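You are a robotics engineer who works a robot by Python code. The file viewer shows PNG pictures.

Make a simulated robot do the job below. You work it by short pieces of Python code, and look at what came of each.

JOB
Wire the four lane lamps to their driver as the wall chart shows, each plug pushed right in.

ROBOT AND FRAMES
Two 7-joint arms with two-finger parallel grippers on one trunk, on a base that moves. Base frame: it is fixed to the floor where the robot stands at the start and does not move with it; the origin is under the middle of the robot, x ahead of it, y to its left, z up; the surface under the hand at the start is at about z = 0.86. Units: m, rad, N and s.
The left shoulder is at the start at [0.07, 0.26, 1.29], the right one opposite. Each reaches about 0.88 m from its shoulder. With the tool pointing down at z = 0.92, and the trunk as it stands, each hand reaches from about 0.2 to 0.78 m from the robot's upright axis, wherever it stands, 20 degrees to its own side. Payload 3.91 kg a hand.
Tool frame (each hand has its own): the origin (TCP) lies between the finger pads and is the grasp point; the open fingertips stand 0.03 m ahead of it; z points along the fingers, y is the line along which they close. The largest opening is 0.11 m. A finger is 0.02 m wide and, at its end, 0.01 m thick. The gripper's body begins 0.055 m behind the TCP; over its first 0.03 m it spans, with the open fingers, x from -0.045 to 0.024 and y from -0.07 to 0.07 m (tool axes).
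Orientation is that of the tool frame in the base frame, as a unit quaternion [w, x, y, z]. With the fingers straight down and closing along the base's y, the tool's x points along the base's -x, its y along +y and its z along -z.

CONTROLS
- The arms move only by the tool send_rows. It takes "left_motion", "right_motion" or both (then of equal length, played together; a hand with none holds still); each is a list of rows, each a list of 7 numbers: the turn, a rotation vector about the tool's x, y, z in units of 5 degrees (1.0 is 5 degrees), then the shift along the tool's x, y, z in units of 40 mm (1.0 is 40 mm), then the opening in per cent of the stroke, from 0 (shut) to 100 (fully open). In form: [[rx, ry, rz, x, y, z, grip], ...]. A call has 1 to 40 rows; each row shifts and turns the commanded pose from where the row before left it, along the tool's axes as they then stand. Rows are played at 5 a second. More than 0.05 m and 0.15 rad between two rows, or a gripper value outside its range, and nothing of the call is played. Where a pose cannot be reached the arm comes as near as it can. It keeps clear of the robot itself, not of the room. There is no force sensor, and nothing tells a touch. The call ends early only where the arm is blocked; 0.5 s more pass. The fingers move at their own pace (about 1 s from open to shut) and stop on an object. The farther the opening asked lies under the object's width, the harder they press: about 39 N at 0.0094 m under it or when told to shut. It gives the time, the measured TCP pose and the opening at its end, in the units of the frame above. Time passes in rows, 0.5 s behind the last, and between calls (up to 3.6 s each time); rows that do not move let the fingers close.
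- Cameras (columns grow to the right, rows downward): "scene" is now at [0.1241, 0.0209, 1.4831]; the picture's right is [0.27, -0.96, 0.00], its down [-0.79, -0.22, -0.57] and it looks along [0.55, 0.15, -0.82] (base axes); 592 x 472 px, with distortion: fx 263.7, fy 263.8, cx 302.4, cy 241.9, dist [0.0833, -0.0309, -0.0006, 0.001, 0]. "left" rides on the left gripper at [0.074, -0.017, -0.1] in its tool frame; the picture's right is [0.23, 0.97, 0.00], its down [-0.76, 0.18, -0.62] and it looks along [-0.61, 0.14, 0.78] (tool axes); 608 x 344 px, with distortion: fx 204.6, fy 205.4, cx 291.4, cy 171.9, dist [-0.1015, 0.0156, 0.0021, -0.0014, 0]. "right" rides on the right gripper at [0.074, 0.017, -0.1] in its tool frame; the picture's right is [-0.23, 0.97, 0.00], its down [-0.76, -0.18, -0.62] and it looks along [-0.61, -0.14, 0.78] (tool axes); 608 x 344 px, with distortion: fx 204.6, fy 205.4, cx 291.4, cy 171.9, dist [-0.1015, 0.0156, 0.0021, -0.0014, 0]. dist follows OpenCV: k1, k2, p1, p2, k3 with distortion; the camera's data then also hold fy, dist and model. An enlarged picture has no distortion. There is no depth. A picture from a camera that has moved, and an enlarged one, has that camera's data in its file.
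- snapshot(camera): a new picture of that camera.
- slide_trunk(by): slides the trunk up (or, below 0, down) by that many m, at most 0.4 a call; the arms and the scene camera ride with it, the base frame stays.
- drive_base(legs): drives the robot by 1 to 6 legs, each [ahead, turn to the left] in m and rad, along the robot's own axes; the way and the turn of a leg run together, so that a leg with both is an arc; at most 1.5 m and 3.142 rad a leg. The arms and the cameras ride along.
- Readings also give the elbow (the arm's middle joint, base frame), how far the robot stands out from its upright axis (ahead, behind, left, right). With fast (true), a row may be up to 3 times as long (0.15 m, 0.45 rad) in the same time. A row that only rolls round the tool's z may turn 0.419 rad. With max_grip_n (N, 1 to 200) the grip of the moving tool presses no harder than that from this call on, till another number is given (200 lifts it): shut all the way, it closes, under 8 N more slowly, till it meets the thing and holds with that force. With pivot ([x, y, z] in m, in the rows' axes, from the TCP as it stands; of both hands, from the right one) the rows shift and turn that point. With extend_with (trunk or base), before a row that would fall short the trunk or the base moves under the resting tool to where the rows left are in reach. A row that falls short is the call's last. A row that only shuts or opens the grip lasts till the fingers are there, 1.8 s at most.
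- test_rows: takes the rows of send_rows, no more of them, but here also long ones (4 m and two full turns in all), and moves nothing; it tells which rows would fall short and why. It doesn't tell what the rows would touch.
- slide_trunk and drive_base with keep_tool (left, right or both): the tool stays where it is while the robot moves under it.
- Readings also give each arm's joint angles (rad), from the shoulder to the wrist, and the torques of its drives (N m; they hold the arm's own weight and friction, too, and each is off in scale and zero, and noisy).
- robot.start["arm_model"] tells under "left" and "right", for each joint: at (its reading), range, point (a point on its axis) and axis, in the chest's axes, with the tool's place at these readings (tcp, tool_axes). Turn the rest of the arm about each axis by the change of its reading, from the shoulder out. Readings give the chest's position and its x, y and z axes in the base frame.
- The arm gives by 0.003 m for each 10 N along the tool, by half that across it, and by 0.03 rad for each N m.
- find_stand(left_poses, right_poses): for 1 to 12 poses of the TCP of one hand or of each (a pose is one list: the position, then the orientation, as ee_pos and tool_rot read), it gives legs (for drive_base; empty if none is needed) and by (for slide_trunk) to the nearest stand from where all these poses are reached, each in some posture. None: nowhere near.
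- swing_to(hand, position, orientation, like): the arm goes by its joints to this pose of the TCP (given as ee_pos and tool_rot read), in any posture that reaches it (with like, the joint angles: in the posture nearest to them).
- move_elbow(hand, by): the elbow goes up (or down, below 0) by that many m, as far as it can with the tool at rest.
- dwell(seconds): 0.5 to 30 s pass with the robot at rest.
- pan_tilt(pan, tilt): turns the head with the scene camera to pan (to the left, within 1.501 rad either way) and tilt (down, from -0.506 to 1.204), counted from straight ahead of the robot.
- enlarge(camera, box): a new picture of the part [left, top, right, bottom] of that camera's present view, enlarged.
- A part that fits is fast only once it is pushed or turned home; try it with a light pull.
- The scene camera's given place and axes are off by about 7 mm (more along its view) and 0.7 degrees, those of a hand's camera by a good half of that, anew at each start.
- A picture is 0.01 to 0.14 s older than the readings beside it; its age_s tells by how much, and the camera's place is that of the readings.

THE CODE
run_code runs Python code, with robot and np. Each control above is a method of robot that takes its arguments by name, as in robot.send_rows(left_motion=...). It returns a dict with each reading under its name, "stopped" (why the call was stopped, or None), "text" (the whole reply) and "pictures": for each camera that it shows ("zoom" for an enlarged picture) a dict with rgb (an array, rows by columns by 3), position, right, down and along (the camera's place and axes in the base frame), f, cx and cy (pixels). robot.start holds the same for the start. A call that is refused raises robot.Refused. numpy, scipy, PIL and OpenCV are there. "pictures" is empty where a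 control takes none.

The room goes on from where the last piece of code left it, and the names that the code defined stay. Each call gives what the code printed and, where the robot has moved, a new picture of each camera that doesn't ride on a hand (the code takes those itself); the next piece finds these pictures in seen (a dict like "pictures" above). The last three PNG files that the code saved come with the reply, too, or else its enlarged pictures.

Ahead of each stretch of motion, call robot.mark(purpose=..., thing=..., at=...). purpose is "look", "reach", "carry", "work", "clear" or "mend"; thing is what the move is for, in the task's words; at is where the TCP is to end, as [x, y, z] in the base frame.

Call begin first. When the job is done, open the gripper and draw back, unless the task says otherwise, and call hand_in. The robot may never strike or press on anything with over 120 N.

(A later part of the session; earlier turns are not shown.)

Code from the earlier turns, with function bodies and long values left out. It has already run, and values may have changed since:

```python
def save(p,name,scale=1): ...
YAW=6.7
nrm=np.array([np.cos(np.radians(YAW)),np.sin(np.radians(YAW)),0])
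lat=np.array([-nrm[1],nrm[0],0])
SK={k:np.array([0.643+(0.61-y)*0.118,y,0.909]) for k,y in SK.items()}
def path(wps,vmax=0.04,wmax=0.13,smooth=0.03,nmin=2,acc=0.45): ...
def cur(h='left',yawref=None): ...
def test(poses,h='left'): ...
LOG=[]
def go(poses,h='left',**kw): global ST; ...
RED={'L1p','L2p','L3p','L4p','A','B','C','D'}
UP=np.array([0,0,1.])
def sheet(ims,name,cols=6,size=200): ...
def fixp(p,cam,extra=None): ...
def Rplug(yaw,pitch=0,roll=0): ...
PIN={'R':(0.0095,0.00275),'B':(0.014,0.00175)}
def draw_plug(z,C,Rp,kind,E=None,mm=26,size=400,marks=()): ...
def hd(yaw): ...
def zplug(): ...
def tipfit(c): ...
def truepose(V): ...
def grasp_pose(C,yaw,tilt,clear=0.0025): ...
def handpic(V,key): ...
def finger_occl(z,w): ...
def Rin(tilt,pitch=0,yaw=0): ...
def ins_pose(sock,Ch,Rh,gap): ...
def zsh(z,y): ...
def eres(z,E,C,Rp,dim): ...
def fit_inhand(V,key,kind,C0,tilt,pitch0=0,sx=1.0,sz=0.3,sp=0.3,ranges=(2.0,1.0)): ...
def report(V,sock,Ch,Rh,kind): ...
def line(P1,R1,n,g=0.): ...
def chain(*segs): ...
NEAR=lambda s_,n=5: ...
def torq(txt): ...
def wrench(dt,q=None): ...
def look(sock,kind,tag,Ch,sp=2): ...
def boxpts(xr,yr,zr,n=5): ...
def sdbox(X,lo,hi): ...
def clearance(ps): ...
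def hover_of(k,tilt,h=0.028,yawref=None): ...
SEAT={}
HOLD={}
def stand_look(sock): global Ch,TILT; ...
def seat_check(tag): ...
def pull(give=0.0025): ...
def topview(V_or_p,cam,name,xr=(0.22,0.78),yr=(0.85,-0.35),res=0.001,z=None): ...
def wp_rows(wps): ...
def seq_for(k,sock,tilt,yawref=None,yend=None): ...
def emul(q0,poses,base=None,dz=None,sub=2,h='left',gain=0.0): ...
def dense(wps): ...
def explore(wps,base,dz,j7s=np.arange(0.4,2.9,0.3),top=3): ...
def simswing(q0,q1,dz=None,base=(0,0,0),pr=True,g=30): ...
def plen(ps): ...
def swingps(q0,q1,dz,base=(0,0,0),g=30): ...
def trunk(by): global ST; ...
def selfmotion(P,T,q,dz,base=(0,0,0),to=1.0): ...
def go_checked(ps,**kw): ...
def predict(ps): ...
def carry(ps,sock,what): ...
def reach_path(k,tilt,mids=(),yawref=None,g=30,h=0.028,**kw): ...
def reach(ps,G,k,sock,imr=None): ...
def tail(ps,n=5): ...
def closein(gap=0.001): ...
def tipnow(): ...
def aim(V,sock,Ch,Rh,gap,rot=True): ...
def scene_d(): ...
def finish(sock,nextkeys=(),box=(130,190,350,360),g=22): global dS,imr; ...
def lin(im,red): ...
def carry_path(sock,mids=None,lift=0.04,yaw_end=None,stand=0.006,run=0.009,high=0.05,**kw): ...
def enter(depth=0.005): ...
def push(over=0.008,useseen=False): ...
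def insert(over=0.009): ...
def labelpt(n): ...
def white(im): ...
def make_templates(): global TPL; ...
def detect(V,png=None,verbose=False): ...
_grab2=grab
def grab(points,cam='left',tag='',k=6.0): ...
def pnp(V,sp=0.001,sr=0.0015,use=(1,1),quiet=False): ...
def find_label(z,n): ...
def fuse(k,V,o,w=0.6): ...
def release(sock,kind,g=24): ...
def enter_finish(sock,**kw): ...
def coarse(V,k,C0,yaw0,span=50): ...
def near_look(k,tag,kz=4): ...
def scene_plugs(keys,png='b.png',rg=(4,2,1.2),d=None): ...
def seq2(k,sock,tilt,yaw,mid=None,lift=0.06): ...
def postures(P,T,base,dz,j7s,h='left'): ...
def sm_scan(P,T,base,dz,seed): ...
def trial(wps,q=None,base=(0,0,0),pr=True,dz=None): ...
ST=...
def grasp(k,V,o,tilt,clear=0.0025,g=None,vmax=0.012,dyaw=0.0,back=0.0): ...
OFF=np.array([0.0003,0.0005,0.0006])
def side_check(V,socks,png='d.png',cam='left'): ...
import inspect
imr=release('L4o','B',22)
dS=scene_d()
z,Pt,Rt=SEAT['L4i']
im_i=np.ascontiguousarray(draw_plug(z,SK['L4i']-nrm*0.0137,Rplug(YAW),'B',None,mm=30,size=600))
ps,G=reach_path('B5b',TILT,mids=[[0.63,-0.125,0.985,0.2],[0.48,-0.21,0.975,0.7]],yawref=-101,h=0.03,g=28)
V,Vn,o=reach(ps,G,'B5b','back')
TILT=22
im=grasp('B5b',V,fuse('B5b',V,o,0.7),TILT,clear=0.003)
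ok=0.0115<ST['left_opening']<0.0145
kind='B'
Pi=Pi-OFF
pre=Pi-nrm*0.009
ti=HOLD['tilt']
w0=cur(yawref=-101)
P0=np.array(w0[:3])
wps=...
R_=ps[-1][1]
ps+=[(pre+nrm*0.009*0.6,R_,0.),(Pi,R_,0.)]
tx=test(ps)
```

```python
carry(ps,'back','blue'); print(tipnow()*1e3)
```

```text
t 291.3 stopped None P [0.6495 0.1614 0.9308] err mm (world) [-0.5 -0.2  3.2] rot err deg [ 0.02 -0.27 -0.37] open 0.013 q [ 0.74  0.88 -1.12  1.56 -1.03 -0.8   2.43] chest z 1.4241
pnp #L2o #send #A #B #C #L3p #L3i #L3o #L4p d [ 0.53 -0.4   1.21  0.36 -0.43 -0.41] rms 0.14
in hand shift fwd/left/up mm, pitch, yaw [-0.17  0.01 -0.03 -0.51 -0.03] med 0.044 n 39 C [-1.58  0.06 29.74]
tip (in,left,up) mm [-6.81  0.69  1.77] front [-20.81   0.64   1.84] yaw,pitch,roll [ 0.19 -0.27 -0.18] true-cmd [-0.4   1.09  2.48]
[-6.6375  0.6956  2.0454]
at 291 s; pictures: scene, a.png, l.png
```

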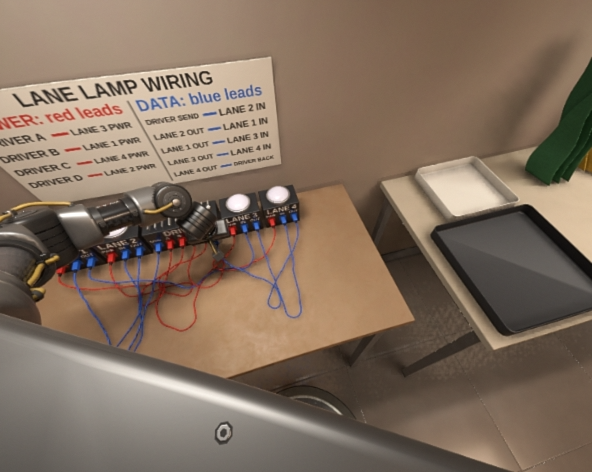

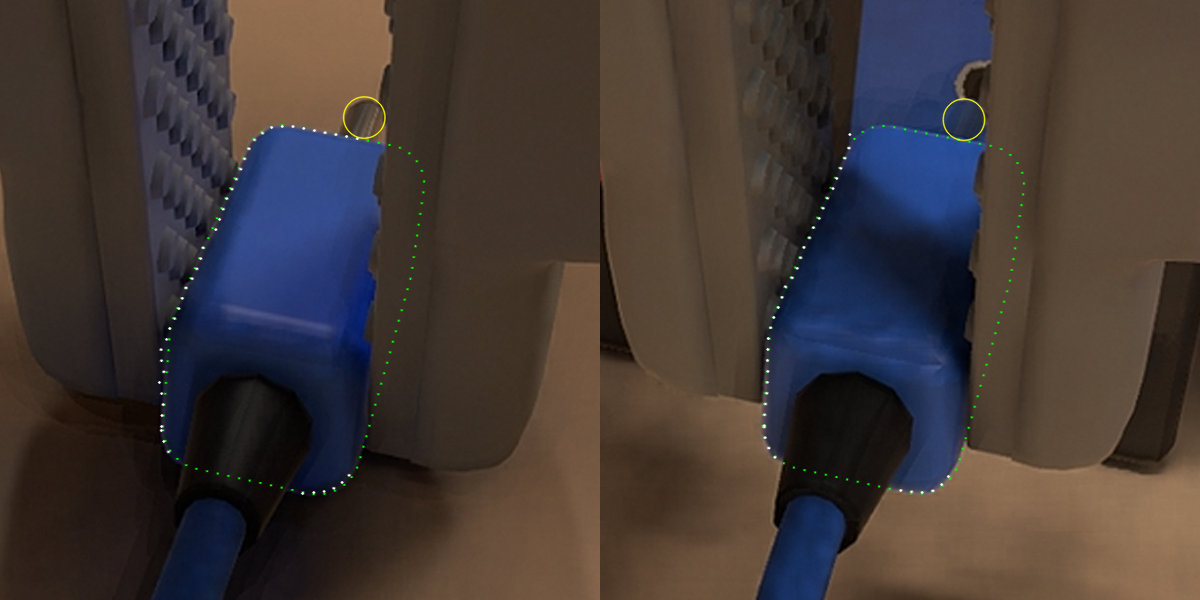

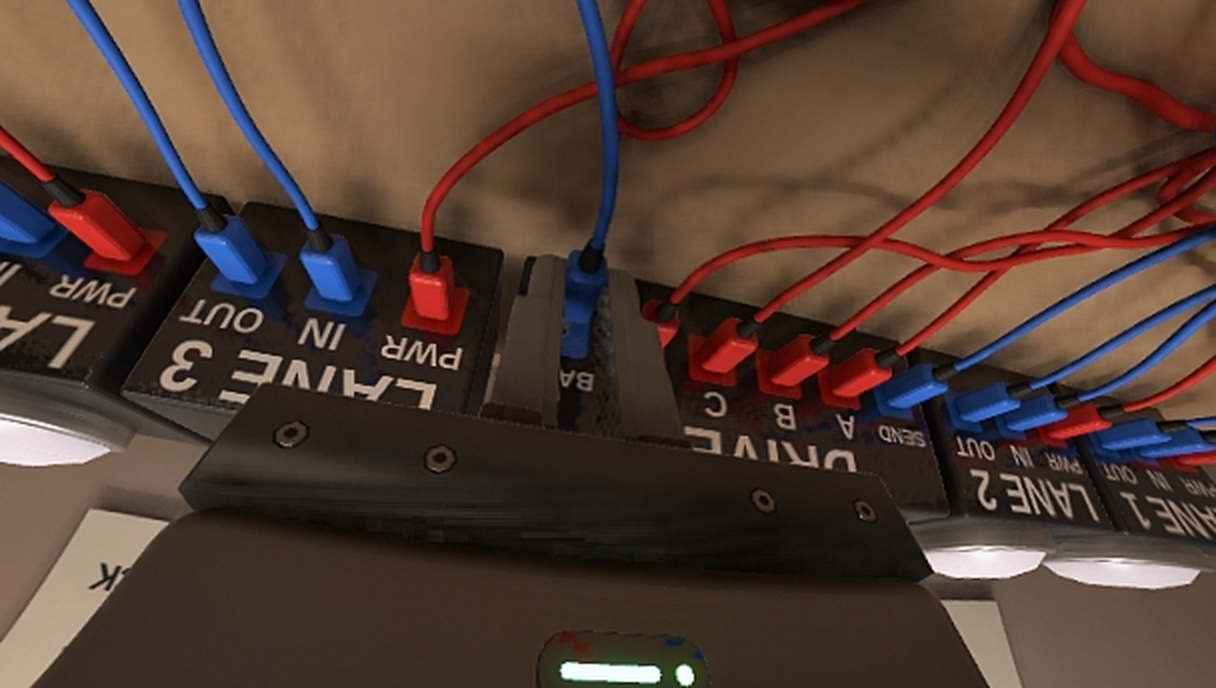

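```python
enter_finish('back',box=(130,190,330,340),g=22)
```

```text
t 292.3 stopped None P [0.6607 0.1636 0.9268] err mm (world) [-1.   1.4  0.9] rot err deg [ 0.07  0.17 -0.41] open 0.013 q [ 0.76  0.86 -1.12  1.5  -1.02 -0.77  2.39] chest z 1.4241
force [ 1.5 -0.1 -1.2]
pnp #L2o #send #A #B #C #L3p #L3i #L3o #L4p d [-0.27 -0.09 -0.65 -0.19  0.35  0.91] rms 0.12
in hand shift fwd/left/up mm, pitch, yaw [-0.01  0.01 -0.01  0.51 -0.01] med 0.066 n 37 C [-1.75  0.06 29.78]
tip (in,left,up) mm [ 4.01  0.36 -0.5 ] front [-9.99  0.33 -0.55] yaw,pitch,roll [ 0.15  0.2  -0.12] true-cmd [-1.19  1.34  1.8 ]
[ 4.0139  0.3523 -0.7478]
NOT ENTERED
at 292 s; pictures: scene, a.png
```

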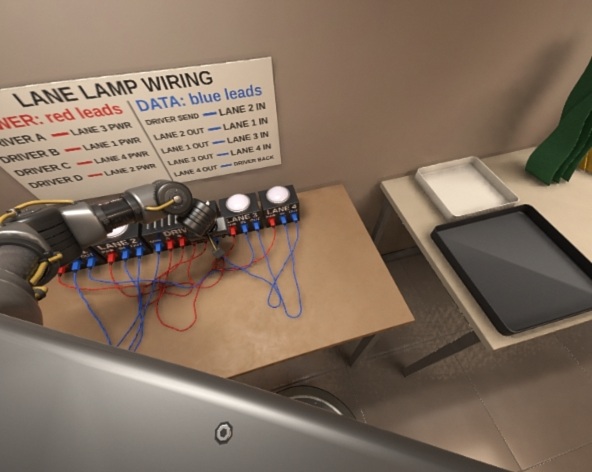

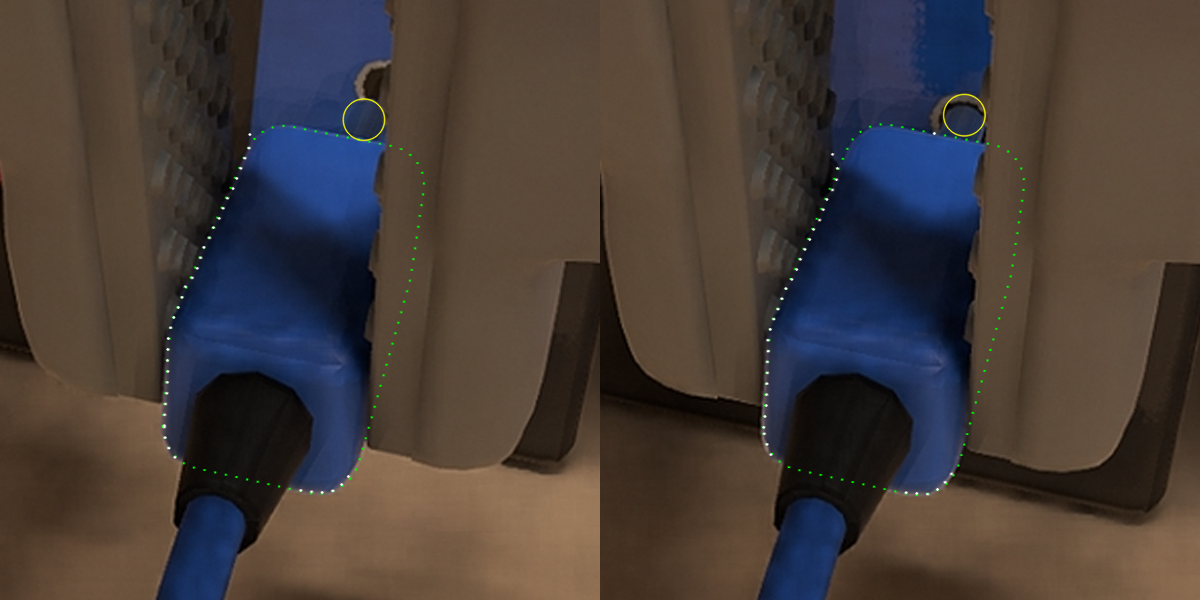

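```python
finish('back',box=(130,190,330,340),g=22)
```

```text
t 293.9 stopped None P [0.6719 0.1653 0.9273] err mm (world) [-8.6  1.4  0.9] rot err deg [-0.01  0.69  0.21] open 0.013 q [ 0.78  0.85 -1.12  1.43 -1.01 -0.74  2.34] chest z 1.4235
force [15.1  1.7  0.2]
pnp #L2o #send #A #B #C #L3p #L3i #L3o d [-0.92 -0.26 -0.39  0.12  0.39 -1.17] rms 0.17
in hand shift fwd/left/up mm, pitch, yaw [-0.03  0.01 -0.01  0.33  0.  ] med 0.063 n 35 C [-1.73  0.06 29.78]
tip (in,left,up) mm [15.62  0.22 -0.72] front [ 1.62  0.31 -0.62] yaw,pitch,roll [-0.35 -0.37  0.27] true-cmd [-8.28  1.65  1.43]
depth (ray-corrected) 0.45 give -8.3
t 294.9 stopped None P [0.6715 0.1652 0.9268] err mm (world) [2.2 2.5 0.4] rot err deg [ 0.1  -0.24 -0.06] open 0.013 q [ 0.76  0.86 -1.12  1.47 -1.   -0.77  2.35] chest z 1.4237
force [-2.7  1.6  1.4]
pnp #L2o #send #A #B #C #L3p #L3i #L3o d [-0.61  0.14 -0.25 -0.32  0.74  0.7 ] rms 0.15
in hand shift fwd/left/up mm, pitch, yaw [-0.06  0.01 -0.02  0.38 -0.  ] med 0.043 n 32 C [-1.69  0.06 29.77]
tip (in,left,up) mm [15.65  0.21 -0.55] front [ 1.65  0.25 -0.71] yaw,pitch,roll [-0.13  0.66  0.12] true-cmd [2.6  1.56 0.89]
after pull 0.03 mm
t 296.4 stopped None P [0.6557 0.1629 0.9634] err mm (world) [-1.7  1.4  2. ] rot err deg [ 0.07 -0.24  0.1 ] open 0.0238 q [ 0.78  0.89 -1.07  1.6  -1.17 -0.8   2.51] chest z 1.4231
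pnp #L2o #send #A #B #C #L3p #L3i #L3o #L4p d [ 0.32 -0.36  0.63 -0.08  1.72 -0.3 ] rms 0.17
pnp #L1i #L1o #L2p #L2i #L2o #send #A #B #L3p #L3i #L3o #L4p #L4i #L4o d [ 0.9   0.25 -1.37 -0.8  -1.12  2.  ] rms 0.18
at 296 s; pictures: scene, a.png, c.png
```

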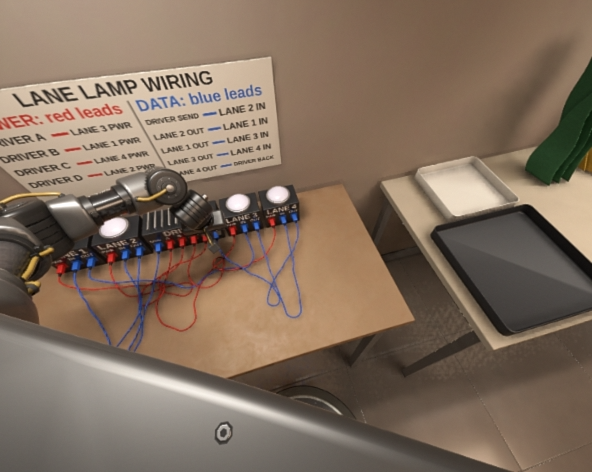

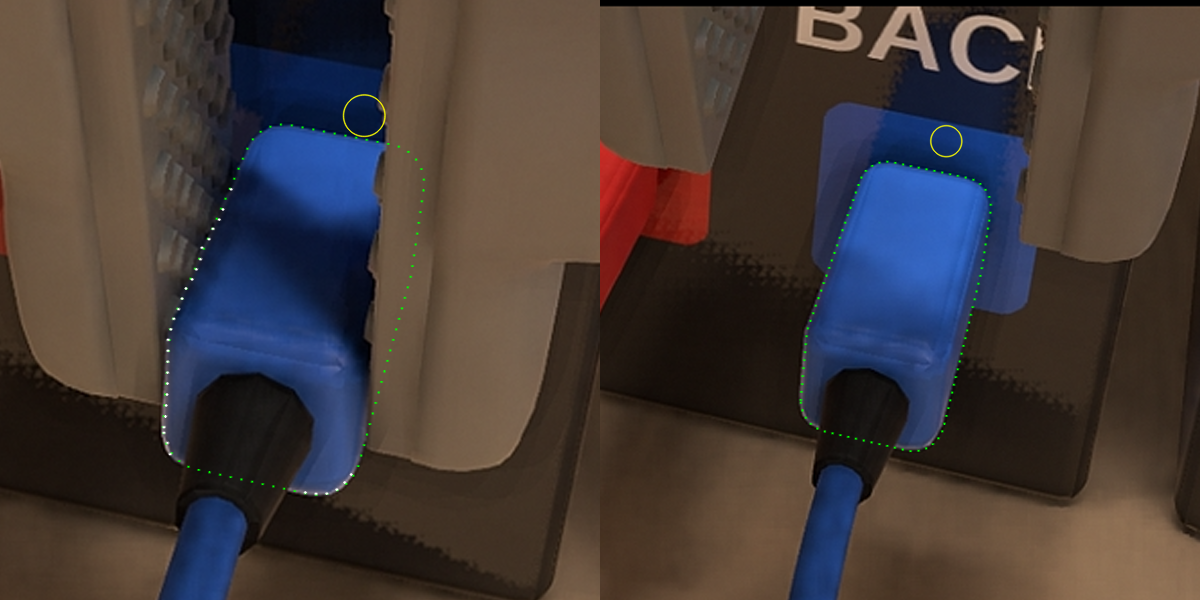

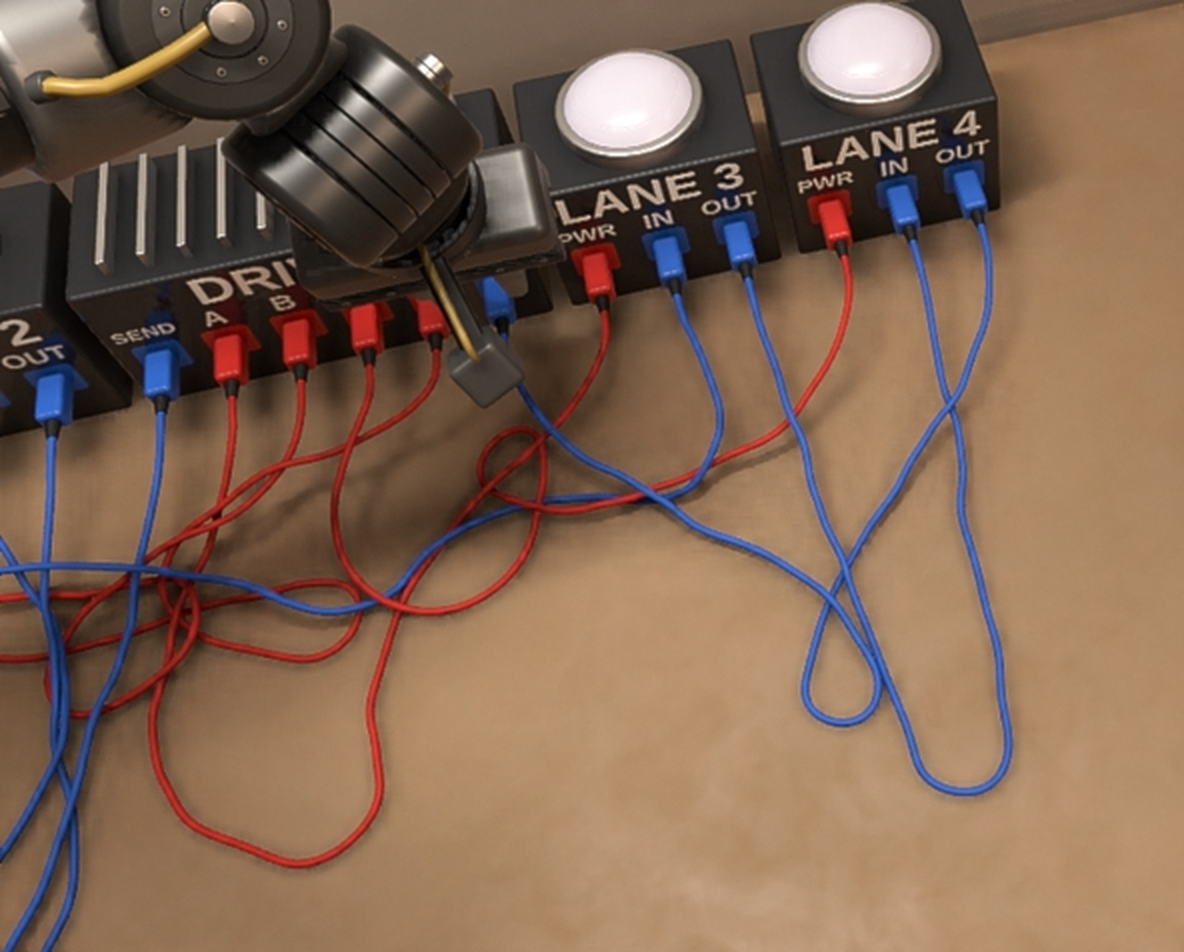

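```python
Vf=grab(NEAR('back',8),'left','fin');detect(Vf);pnp(Vf)
side_check(Vf,['L4o','L4i','L4p','L3o','L3i','L3p','C','B','A'],png='d.png')
w0=cur(yawref=0)
wps=[w0,[0.62,0.18,1.02,0,20,50],[0.45,0.52,1.10,-5,10,100]]
ps=path(wps,smooth=0.06,vmax=0.045);print(len(ps),clearance(ps),test(ps));predict(ps)
print({k:v for k,v in ST.items() if 'elbow' in k})
```

```text
pnp #L2p #L2i #L2o #send #A #B #C #L3p #L3i #L3o #L4p d [ 0.28 -0.37  0.62 -0.1   1.87 -0.31] rms 0.16
12 clear mm: body 72 fingers 27 body-table 155 every row is in reach
emul err 0.0001 marg 0.10 j5 smin 0.079 elbow z 1.26 end [ 0.46  2.04 -1.41  2.01 -0.44 -0.01  1.97]
{'left_elbow': [0.4666, 0.3782, 1.2517], 'right_elbow': [-0.0183, -0.6012, 1.5898]}
at 296 s; pictures: scene, d.png
```

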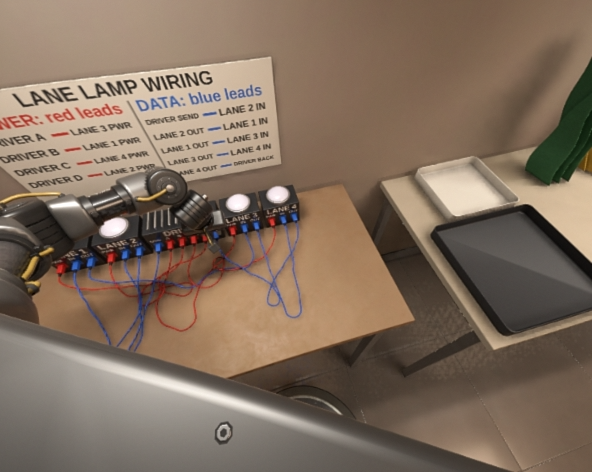

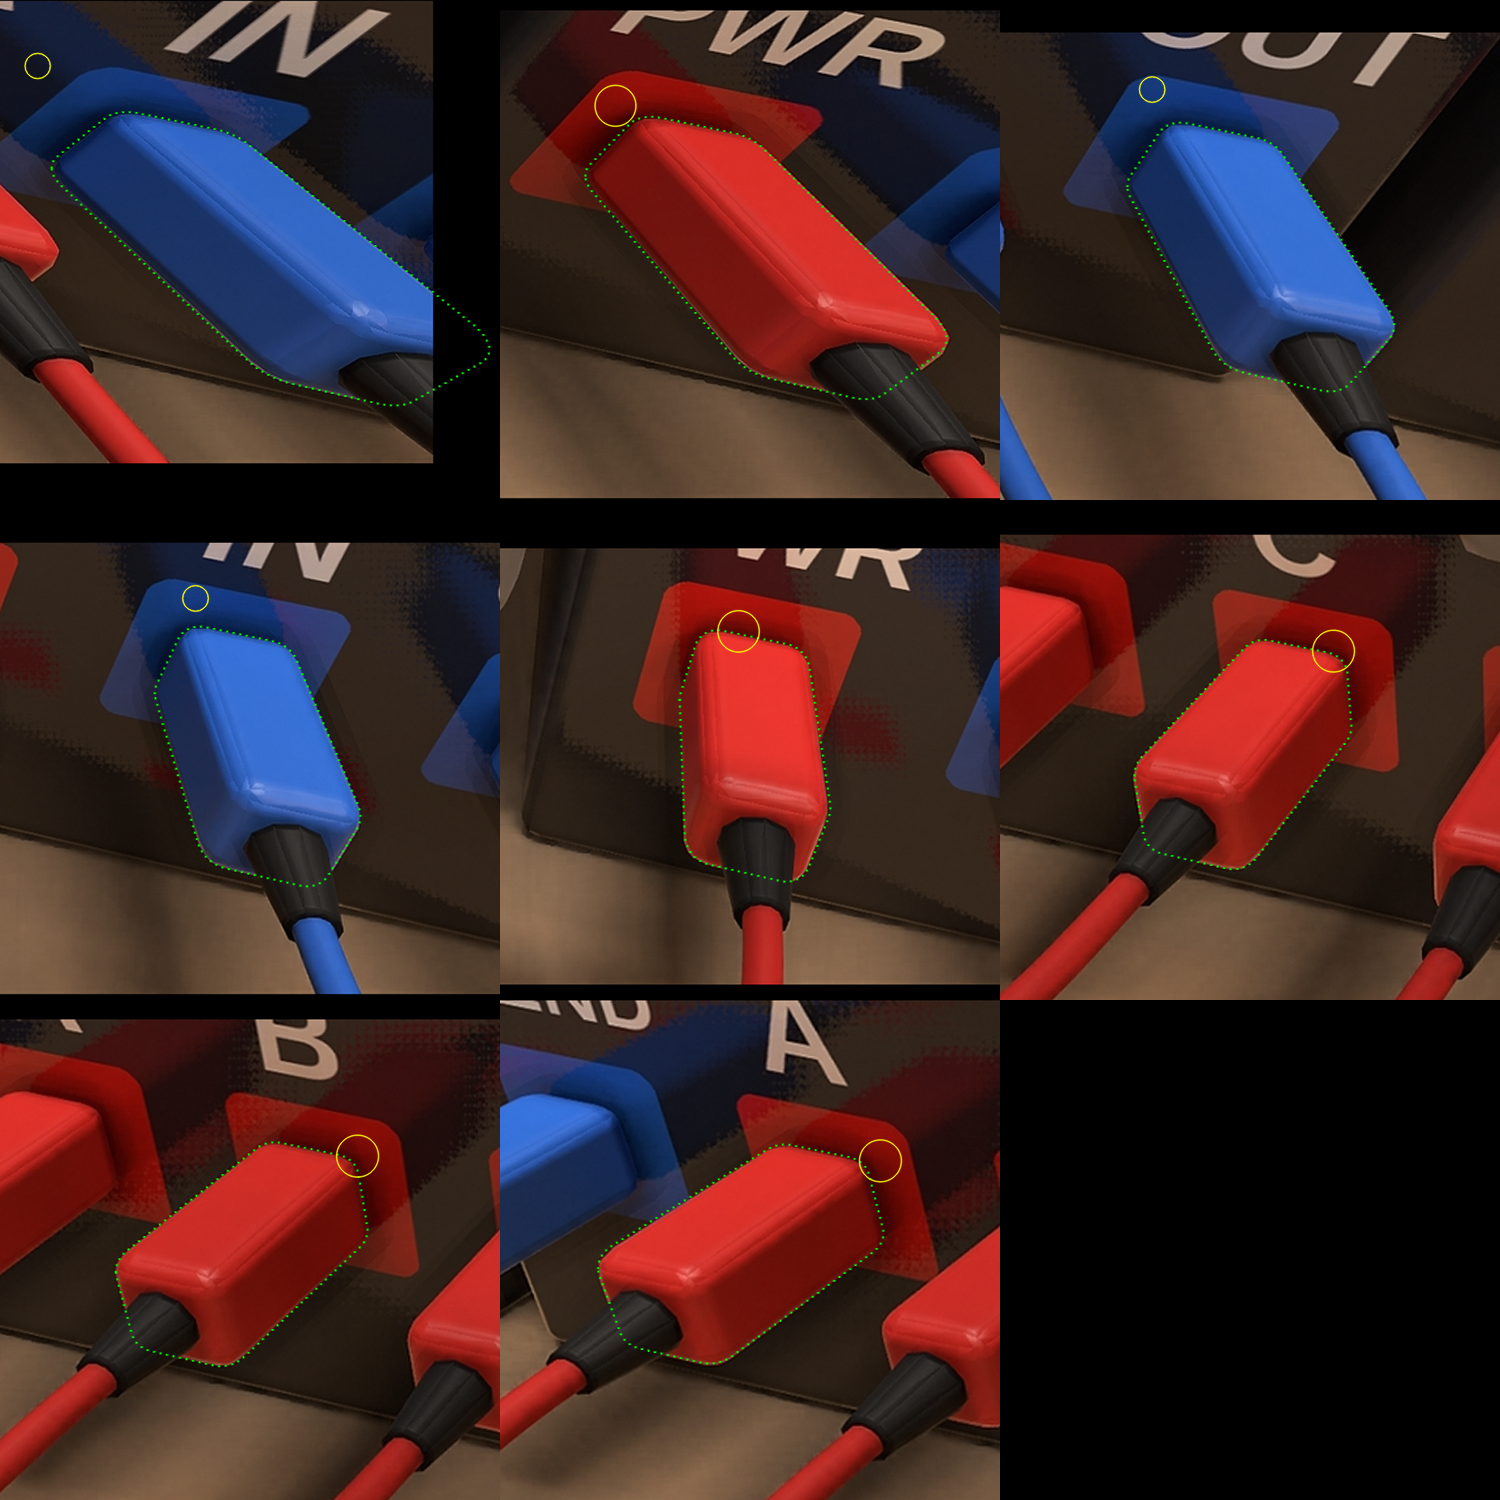

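```python
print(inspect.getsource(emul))
save(robot.snapshot(camera='left')['pictures']['left'],'l.png',2)
p0=robot.start['pictures'];print(p0.keys(), robot.start.get('left_elbow'))
save(p0['scene'],'a.png',2)
el=np.array([r['left_elbow'] for r in LOG if 'left_elbow' in r]);print(el.min(0),el.max(0),el[el[:,1].argmax()])
```

```text
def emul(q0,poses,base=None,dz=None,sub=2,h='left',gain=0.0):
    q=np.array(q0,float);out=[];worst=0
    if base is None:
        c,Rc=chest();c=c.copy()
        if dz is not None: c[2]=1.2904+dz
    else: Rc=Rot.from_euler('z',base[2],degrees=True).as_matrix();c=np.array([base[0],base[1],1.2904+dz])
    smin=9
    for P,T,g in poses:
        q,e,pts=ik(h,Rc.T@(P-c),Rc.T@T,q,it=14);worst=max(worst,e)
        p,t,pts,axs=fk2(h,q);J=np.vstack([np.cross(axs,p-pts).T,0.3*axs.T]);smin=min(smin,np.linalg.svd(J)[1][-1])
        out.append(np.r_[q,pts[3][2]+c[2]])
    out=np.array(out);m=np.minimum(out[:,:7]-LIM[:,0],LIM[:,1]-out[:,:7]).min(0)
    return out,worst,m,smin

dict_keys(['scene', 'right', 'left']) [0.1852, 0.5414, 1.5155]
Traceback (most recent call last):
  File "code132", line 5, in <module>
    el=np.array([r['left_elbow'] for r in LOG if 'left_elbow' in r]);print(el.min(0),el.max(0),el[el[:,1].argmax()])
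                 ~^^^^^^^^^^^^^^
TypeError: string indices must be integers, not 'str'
at 296 s; pictures: l.png, a.png
```

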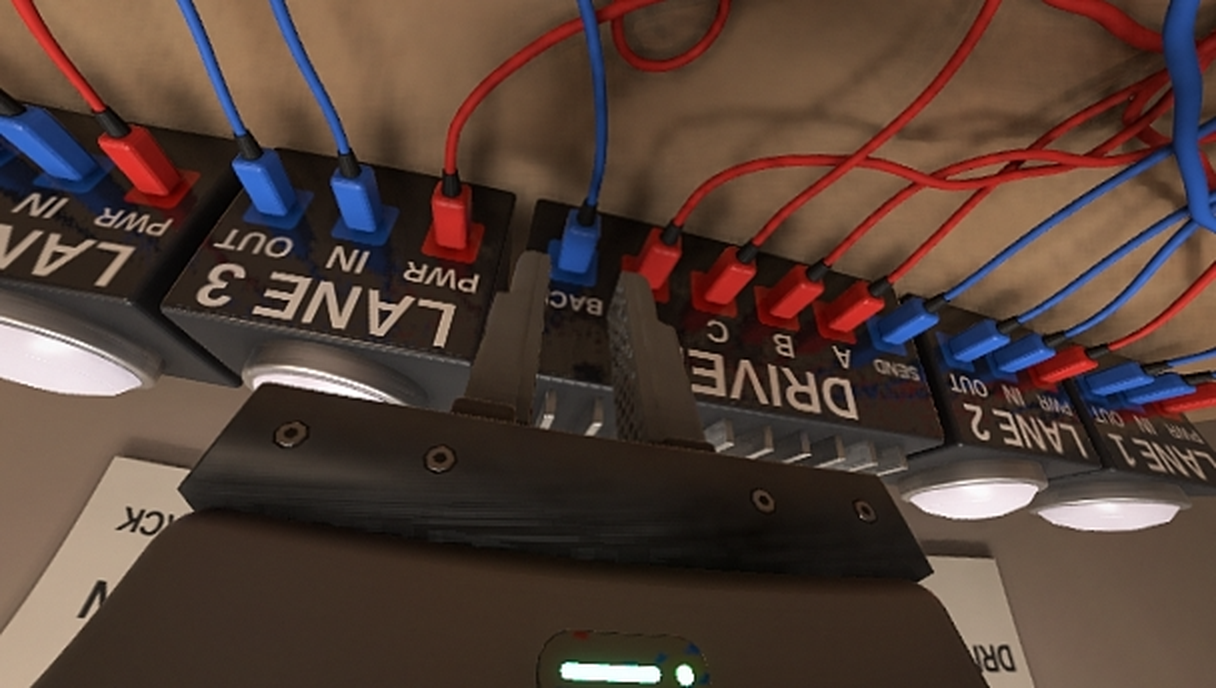

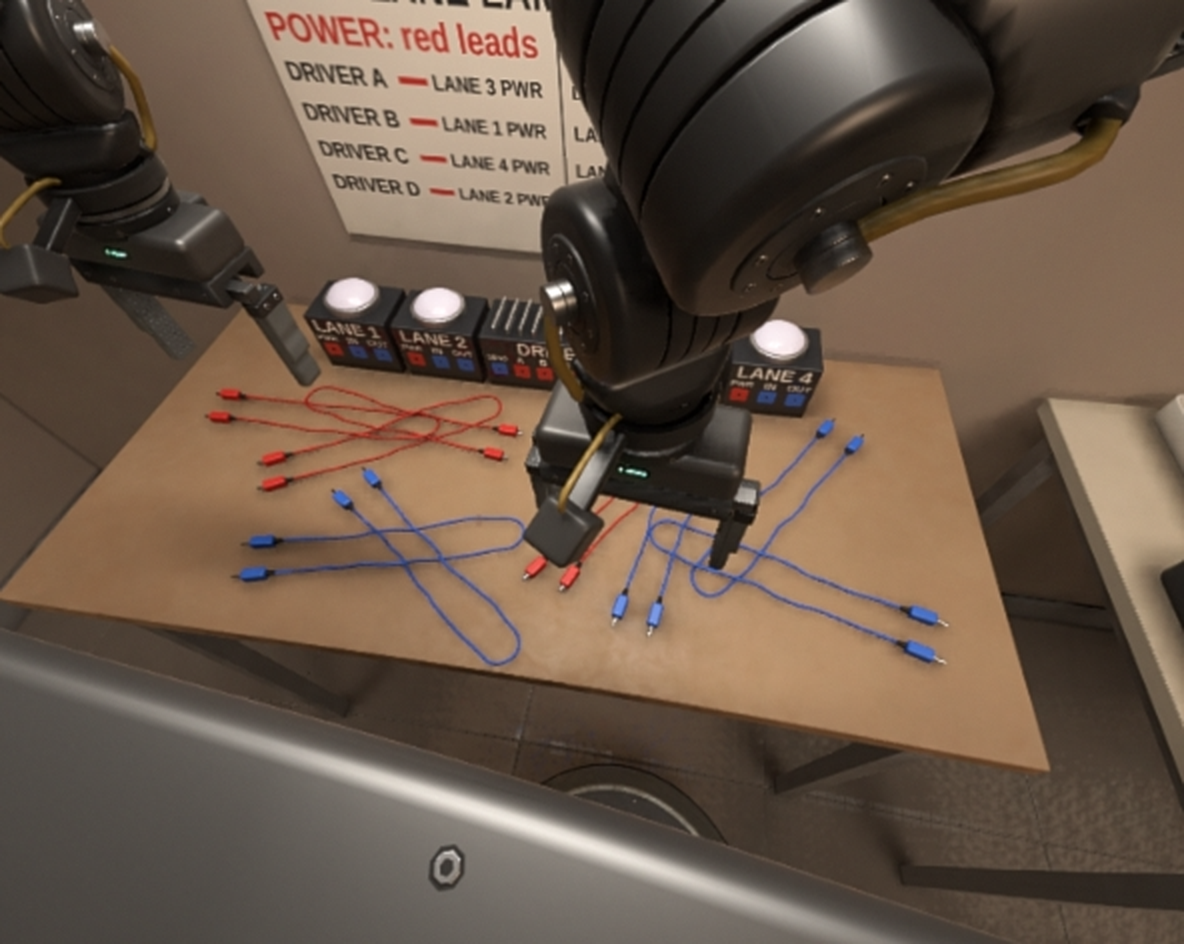

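```python
w0=cur(yawref=0)
wps=[w0,[0.62,0.20,1.015,2,22,45],[0.46,0.50,1.09,-3,15,100]]
ps=path(wps,smooth=0.06,vmax=0.045);tx=test(ps);print(len(ps),clearance(ps),tx);predict(ps)
assert tx.startswith('every')
robot.mark(purpose='clear',thing='wired lane lamps and driver',at=[0.46,0.50,1.09])
go(ps)
save(robot.enlarge(camera='scene',box=[0,45,300,215])['pictures']['zoom'],'a.png',2)
save(robot.enlarge(camera='scene',box=[25,185,245,360])['pictures']['zoom'],'b.png',2)
save(robot.enlarge(camera='scene',box=[140,175,330,335])['pictures']['zoom'],'c.png',2)
```

```text
12 clear mm: body 70 fingers 25 body-table 152 every row is in reach
emul err 0.0001 marg 0.17 j5 smin 0.075 elbow z 1.26 end [ 0.42  2.01 -1.43  2.07 -0.31 -0.14  2.02]
t 299.3 stopped None P [0.4594 0.5015 1.0893] err mm (world) [-0.6  1.5 -0.7] rot err deg [ 0.28  0.05 -0.15] open 0.1098 q [ 0.47  2.01 -1.46  2.07 -0.34 -0.13  2.01] chest z 1.4239
at 299 s; pictures: scene, a.png, b.png, c.png
```

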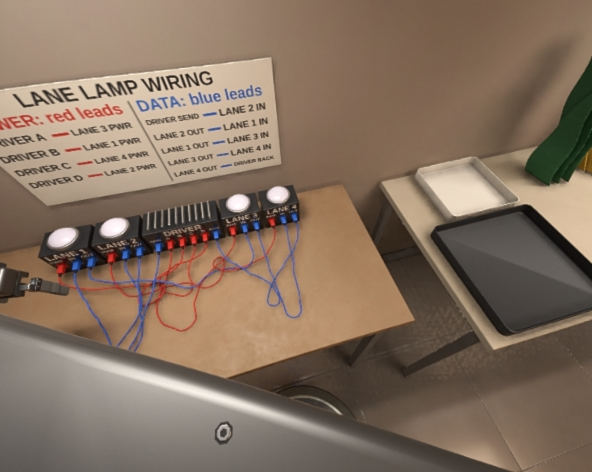

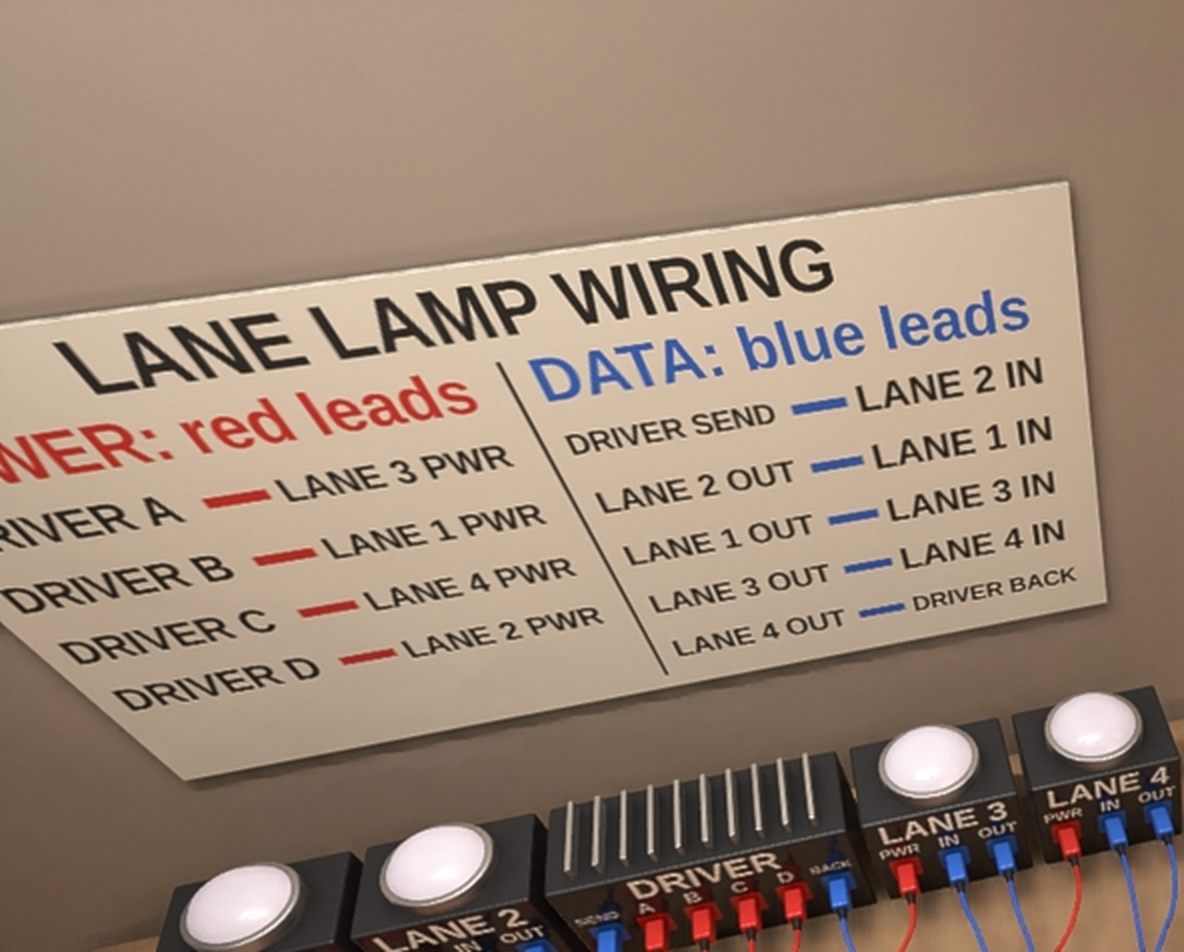

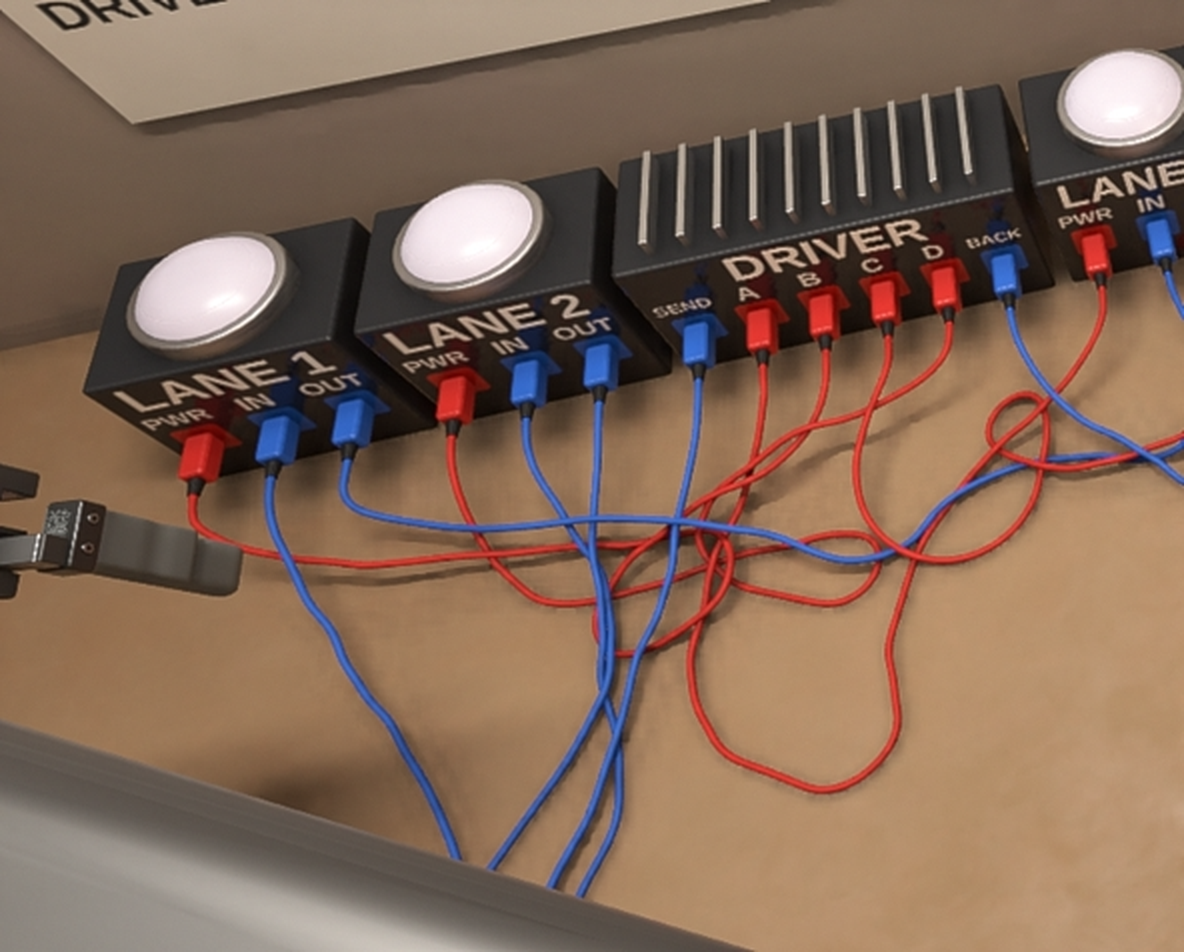

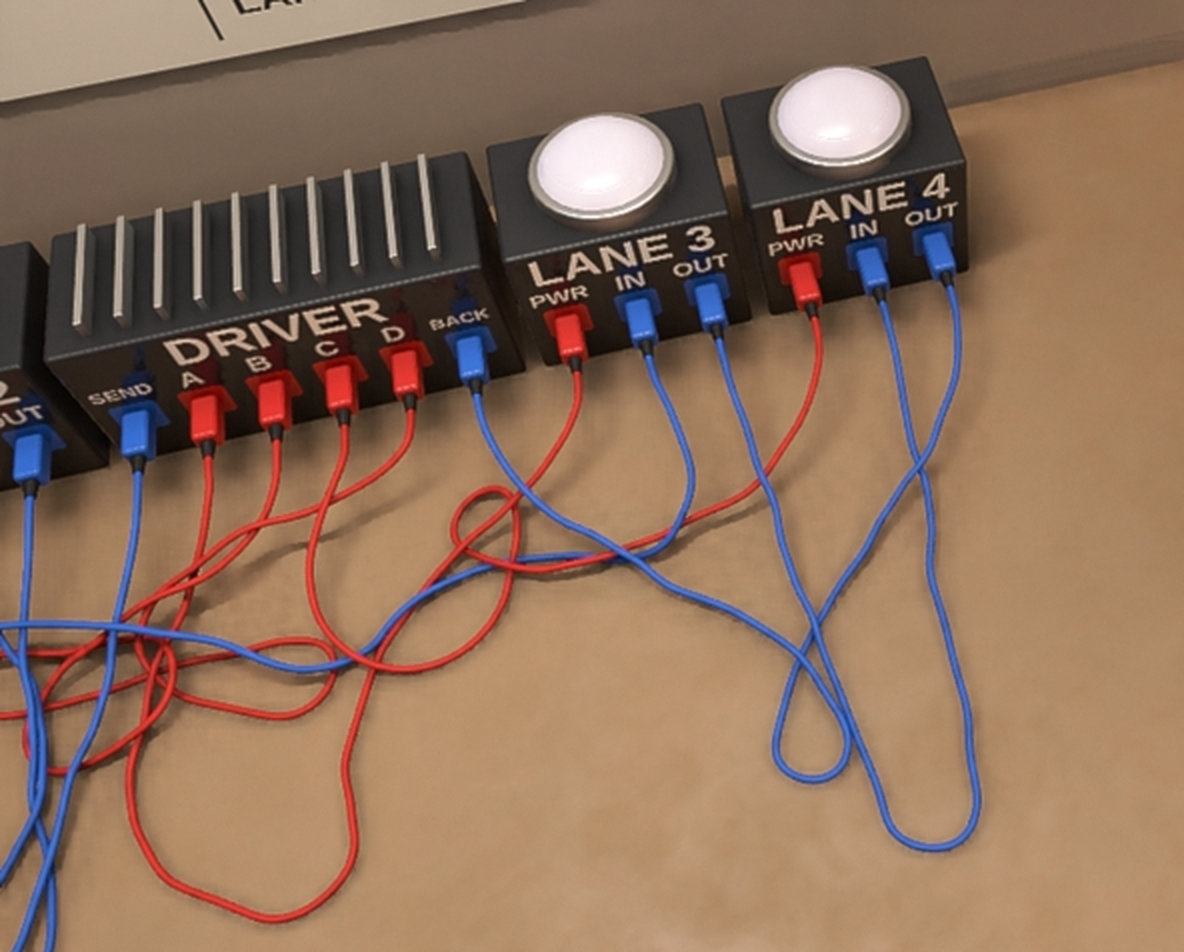

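```python
dS=scene_d()
names=['L1p','L1i','L1o','L2p','L2i','L2o','send','A','B','C','D','back','L3p','L3i','L3o','L4p','L4i','L4o']
Vq=_grab2({'@'+s_:SK[s_]-nrm*0.014 for s_ in names},'scene','final',6.0);ims=[]
for s_ in names:
    z=fixp(Vq['z']['@'+s_],'scene',dS)
    ims.append(draw_plug(z,SK[s_]-nrm*0.0137,Rplug(YAW),'R' if s_ in RED else 'B',None,mm=30,size=300))
sheet(ims,'d.png',6,300)
save(robot.snapshot(camera='left')['pictures']['left'],'l.png',2)
save(robot.enlarge(camera='scene',box=[115,255,205,325])['pictures']['zoom'],'c.png',2)
```

```text
pnp #L1p #L1i #L1o #L2p #L2i #L2o #send #A #B #C #D #back #L3p #L3i #L3o #L4p #L4i #L4o d [ 1.26  0.18 -1.37 -0.86 -1.46  1.95] rms 0.18
at 299 s; pictures: d.png, l.png, c.png
```

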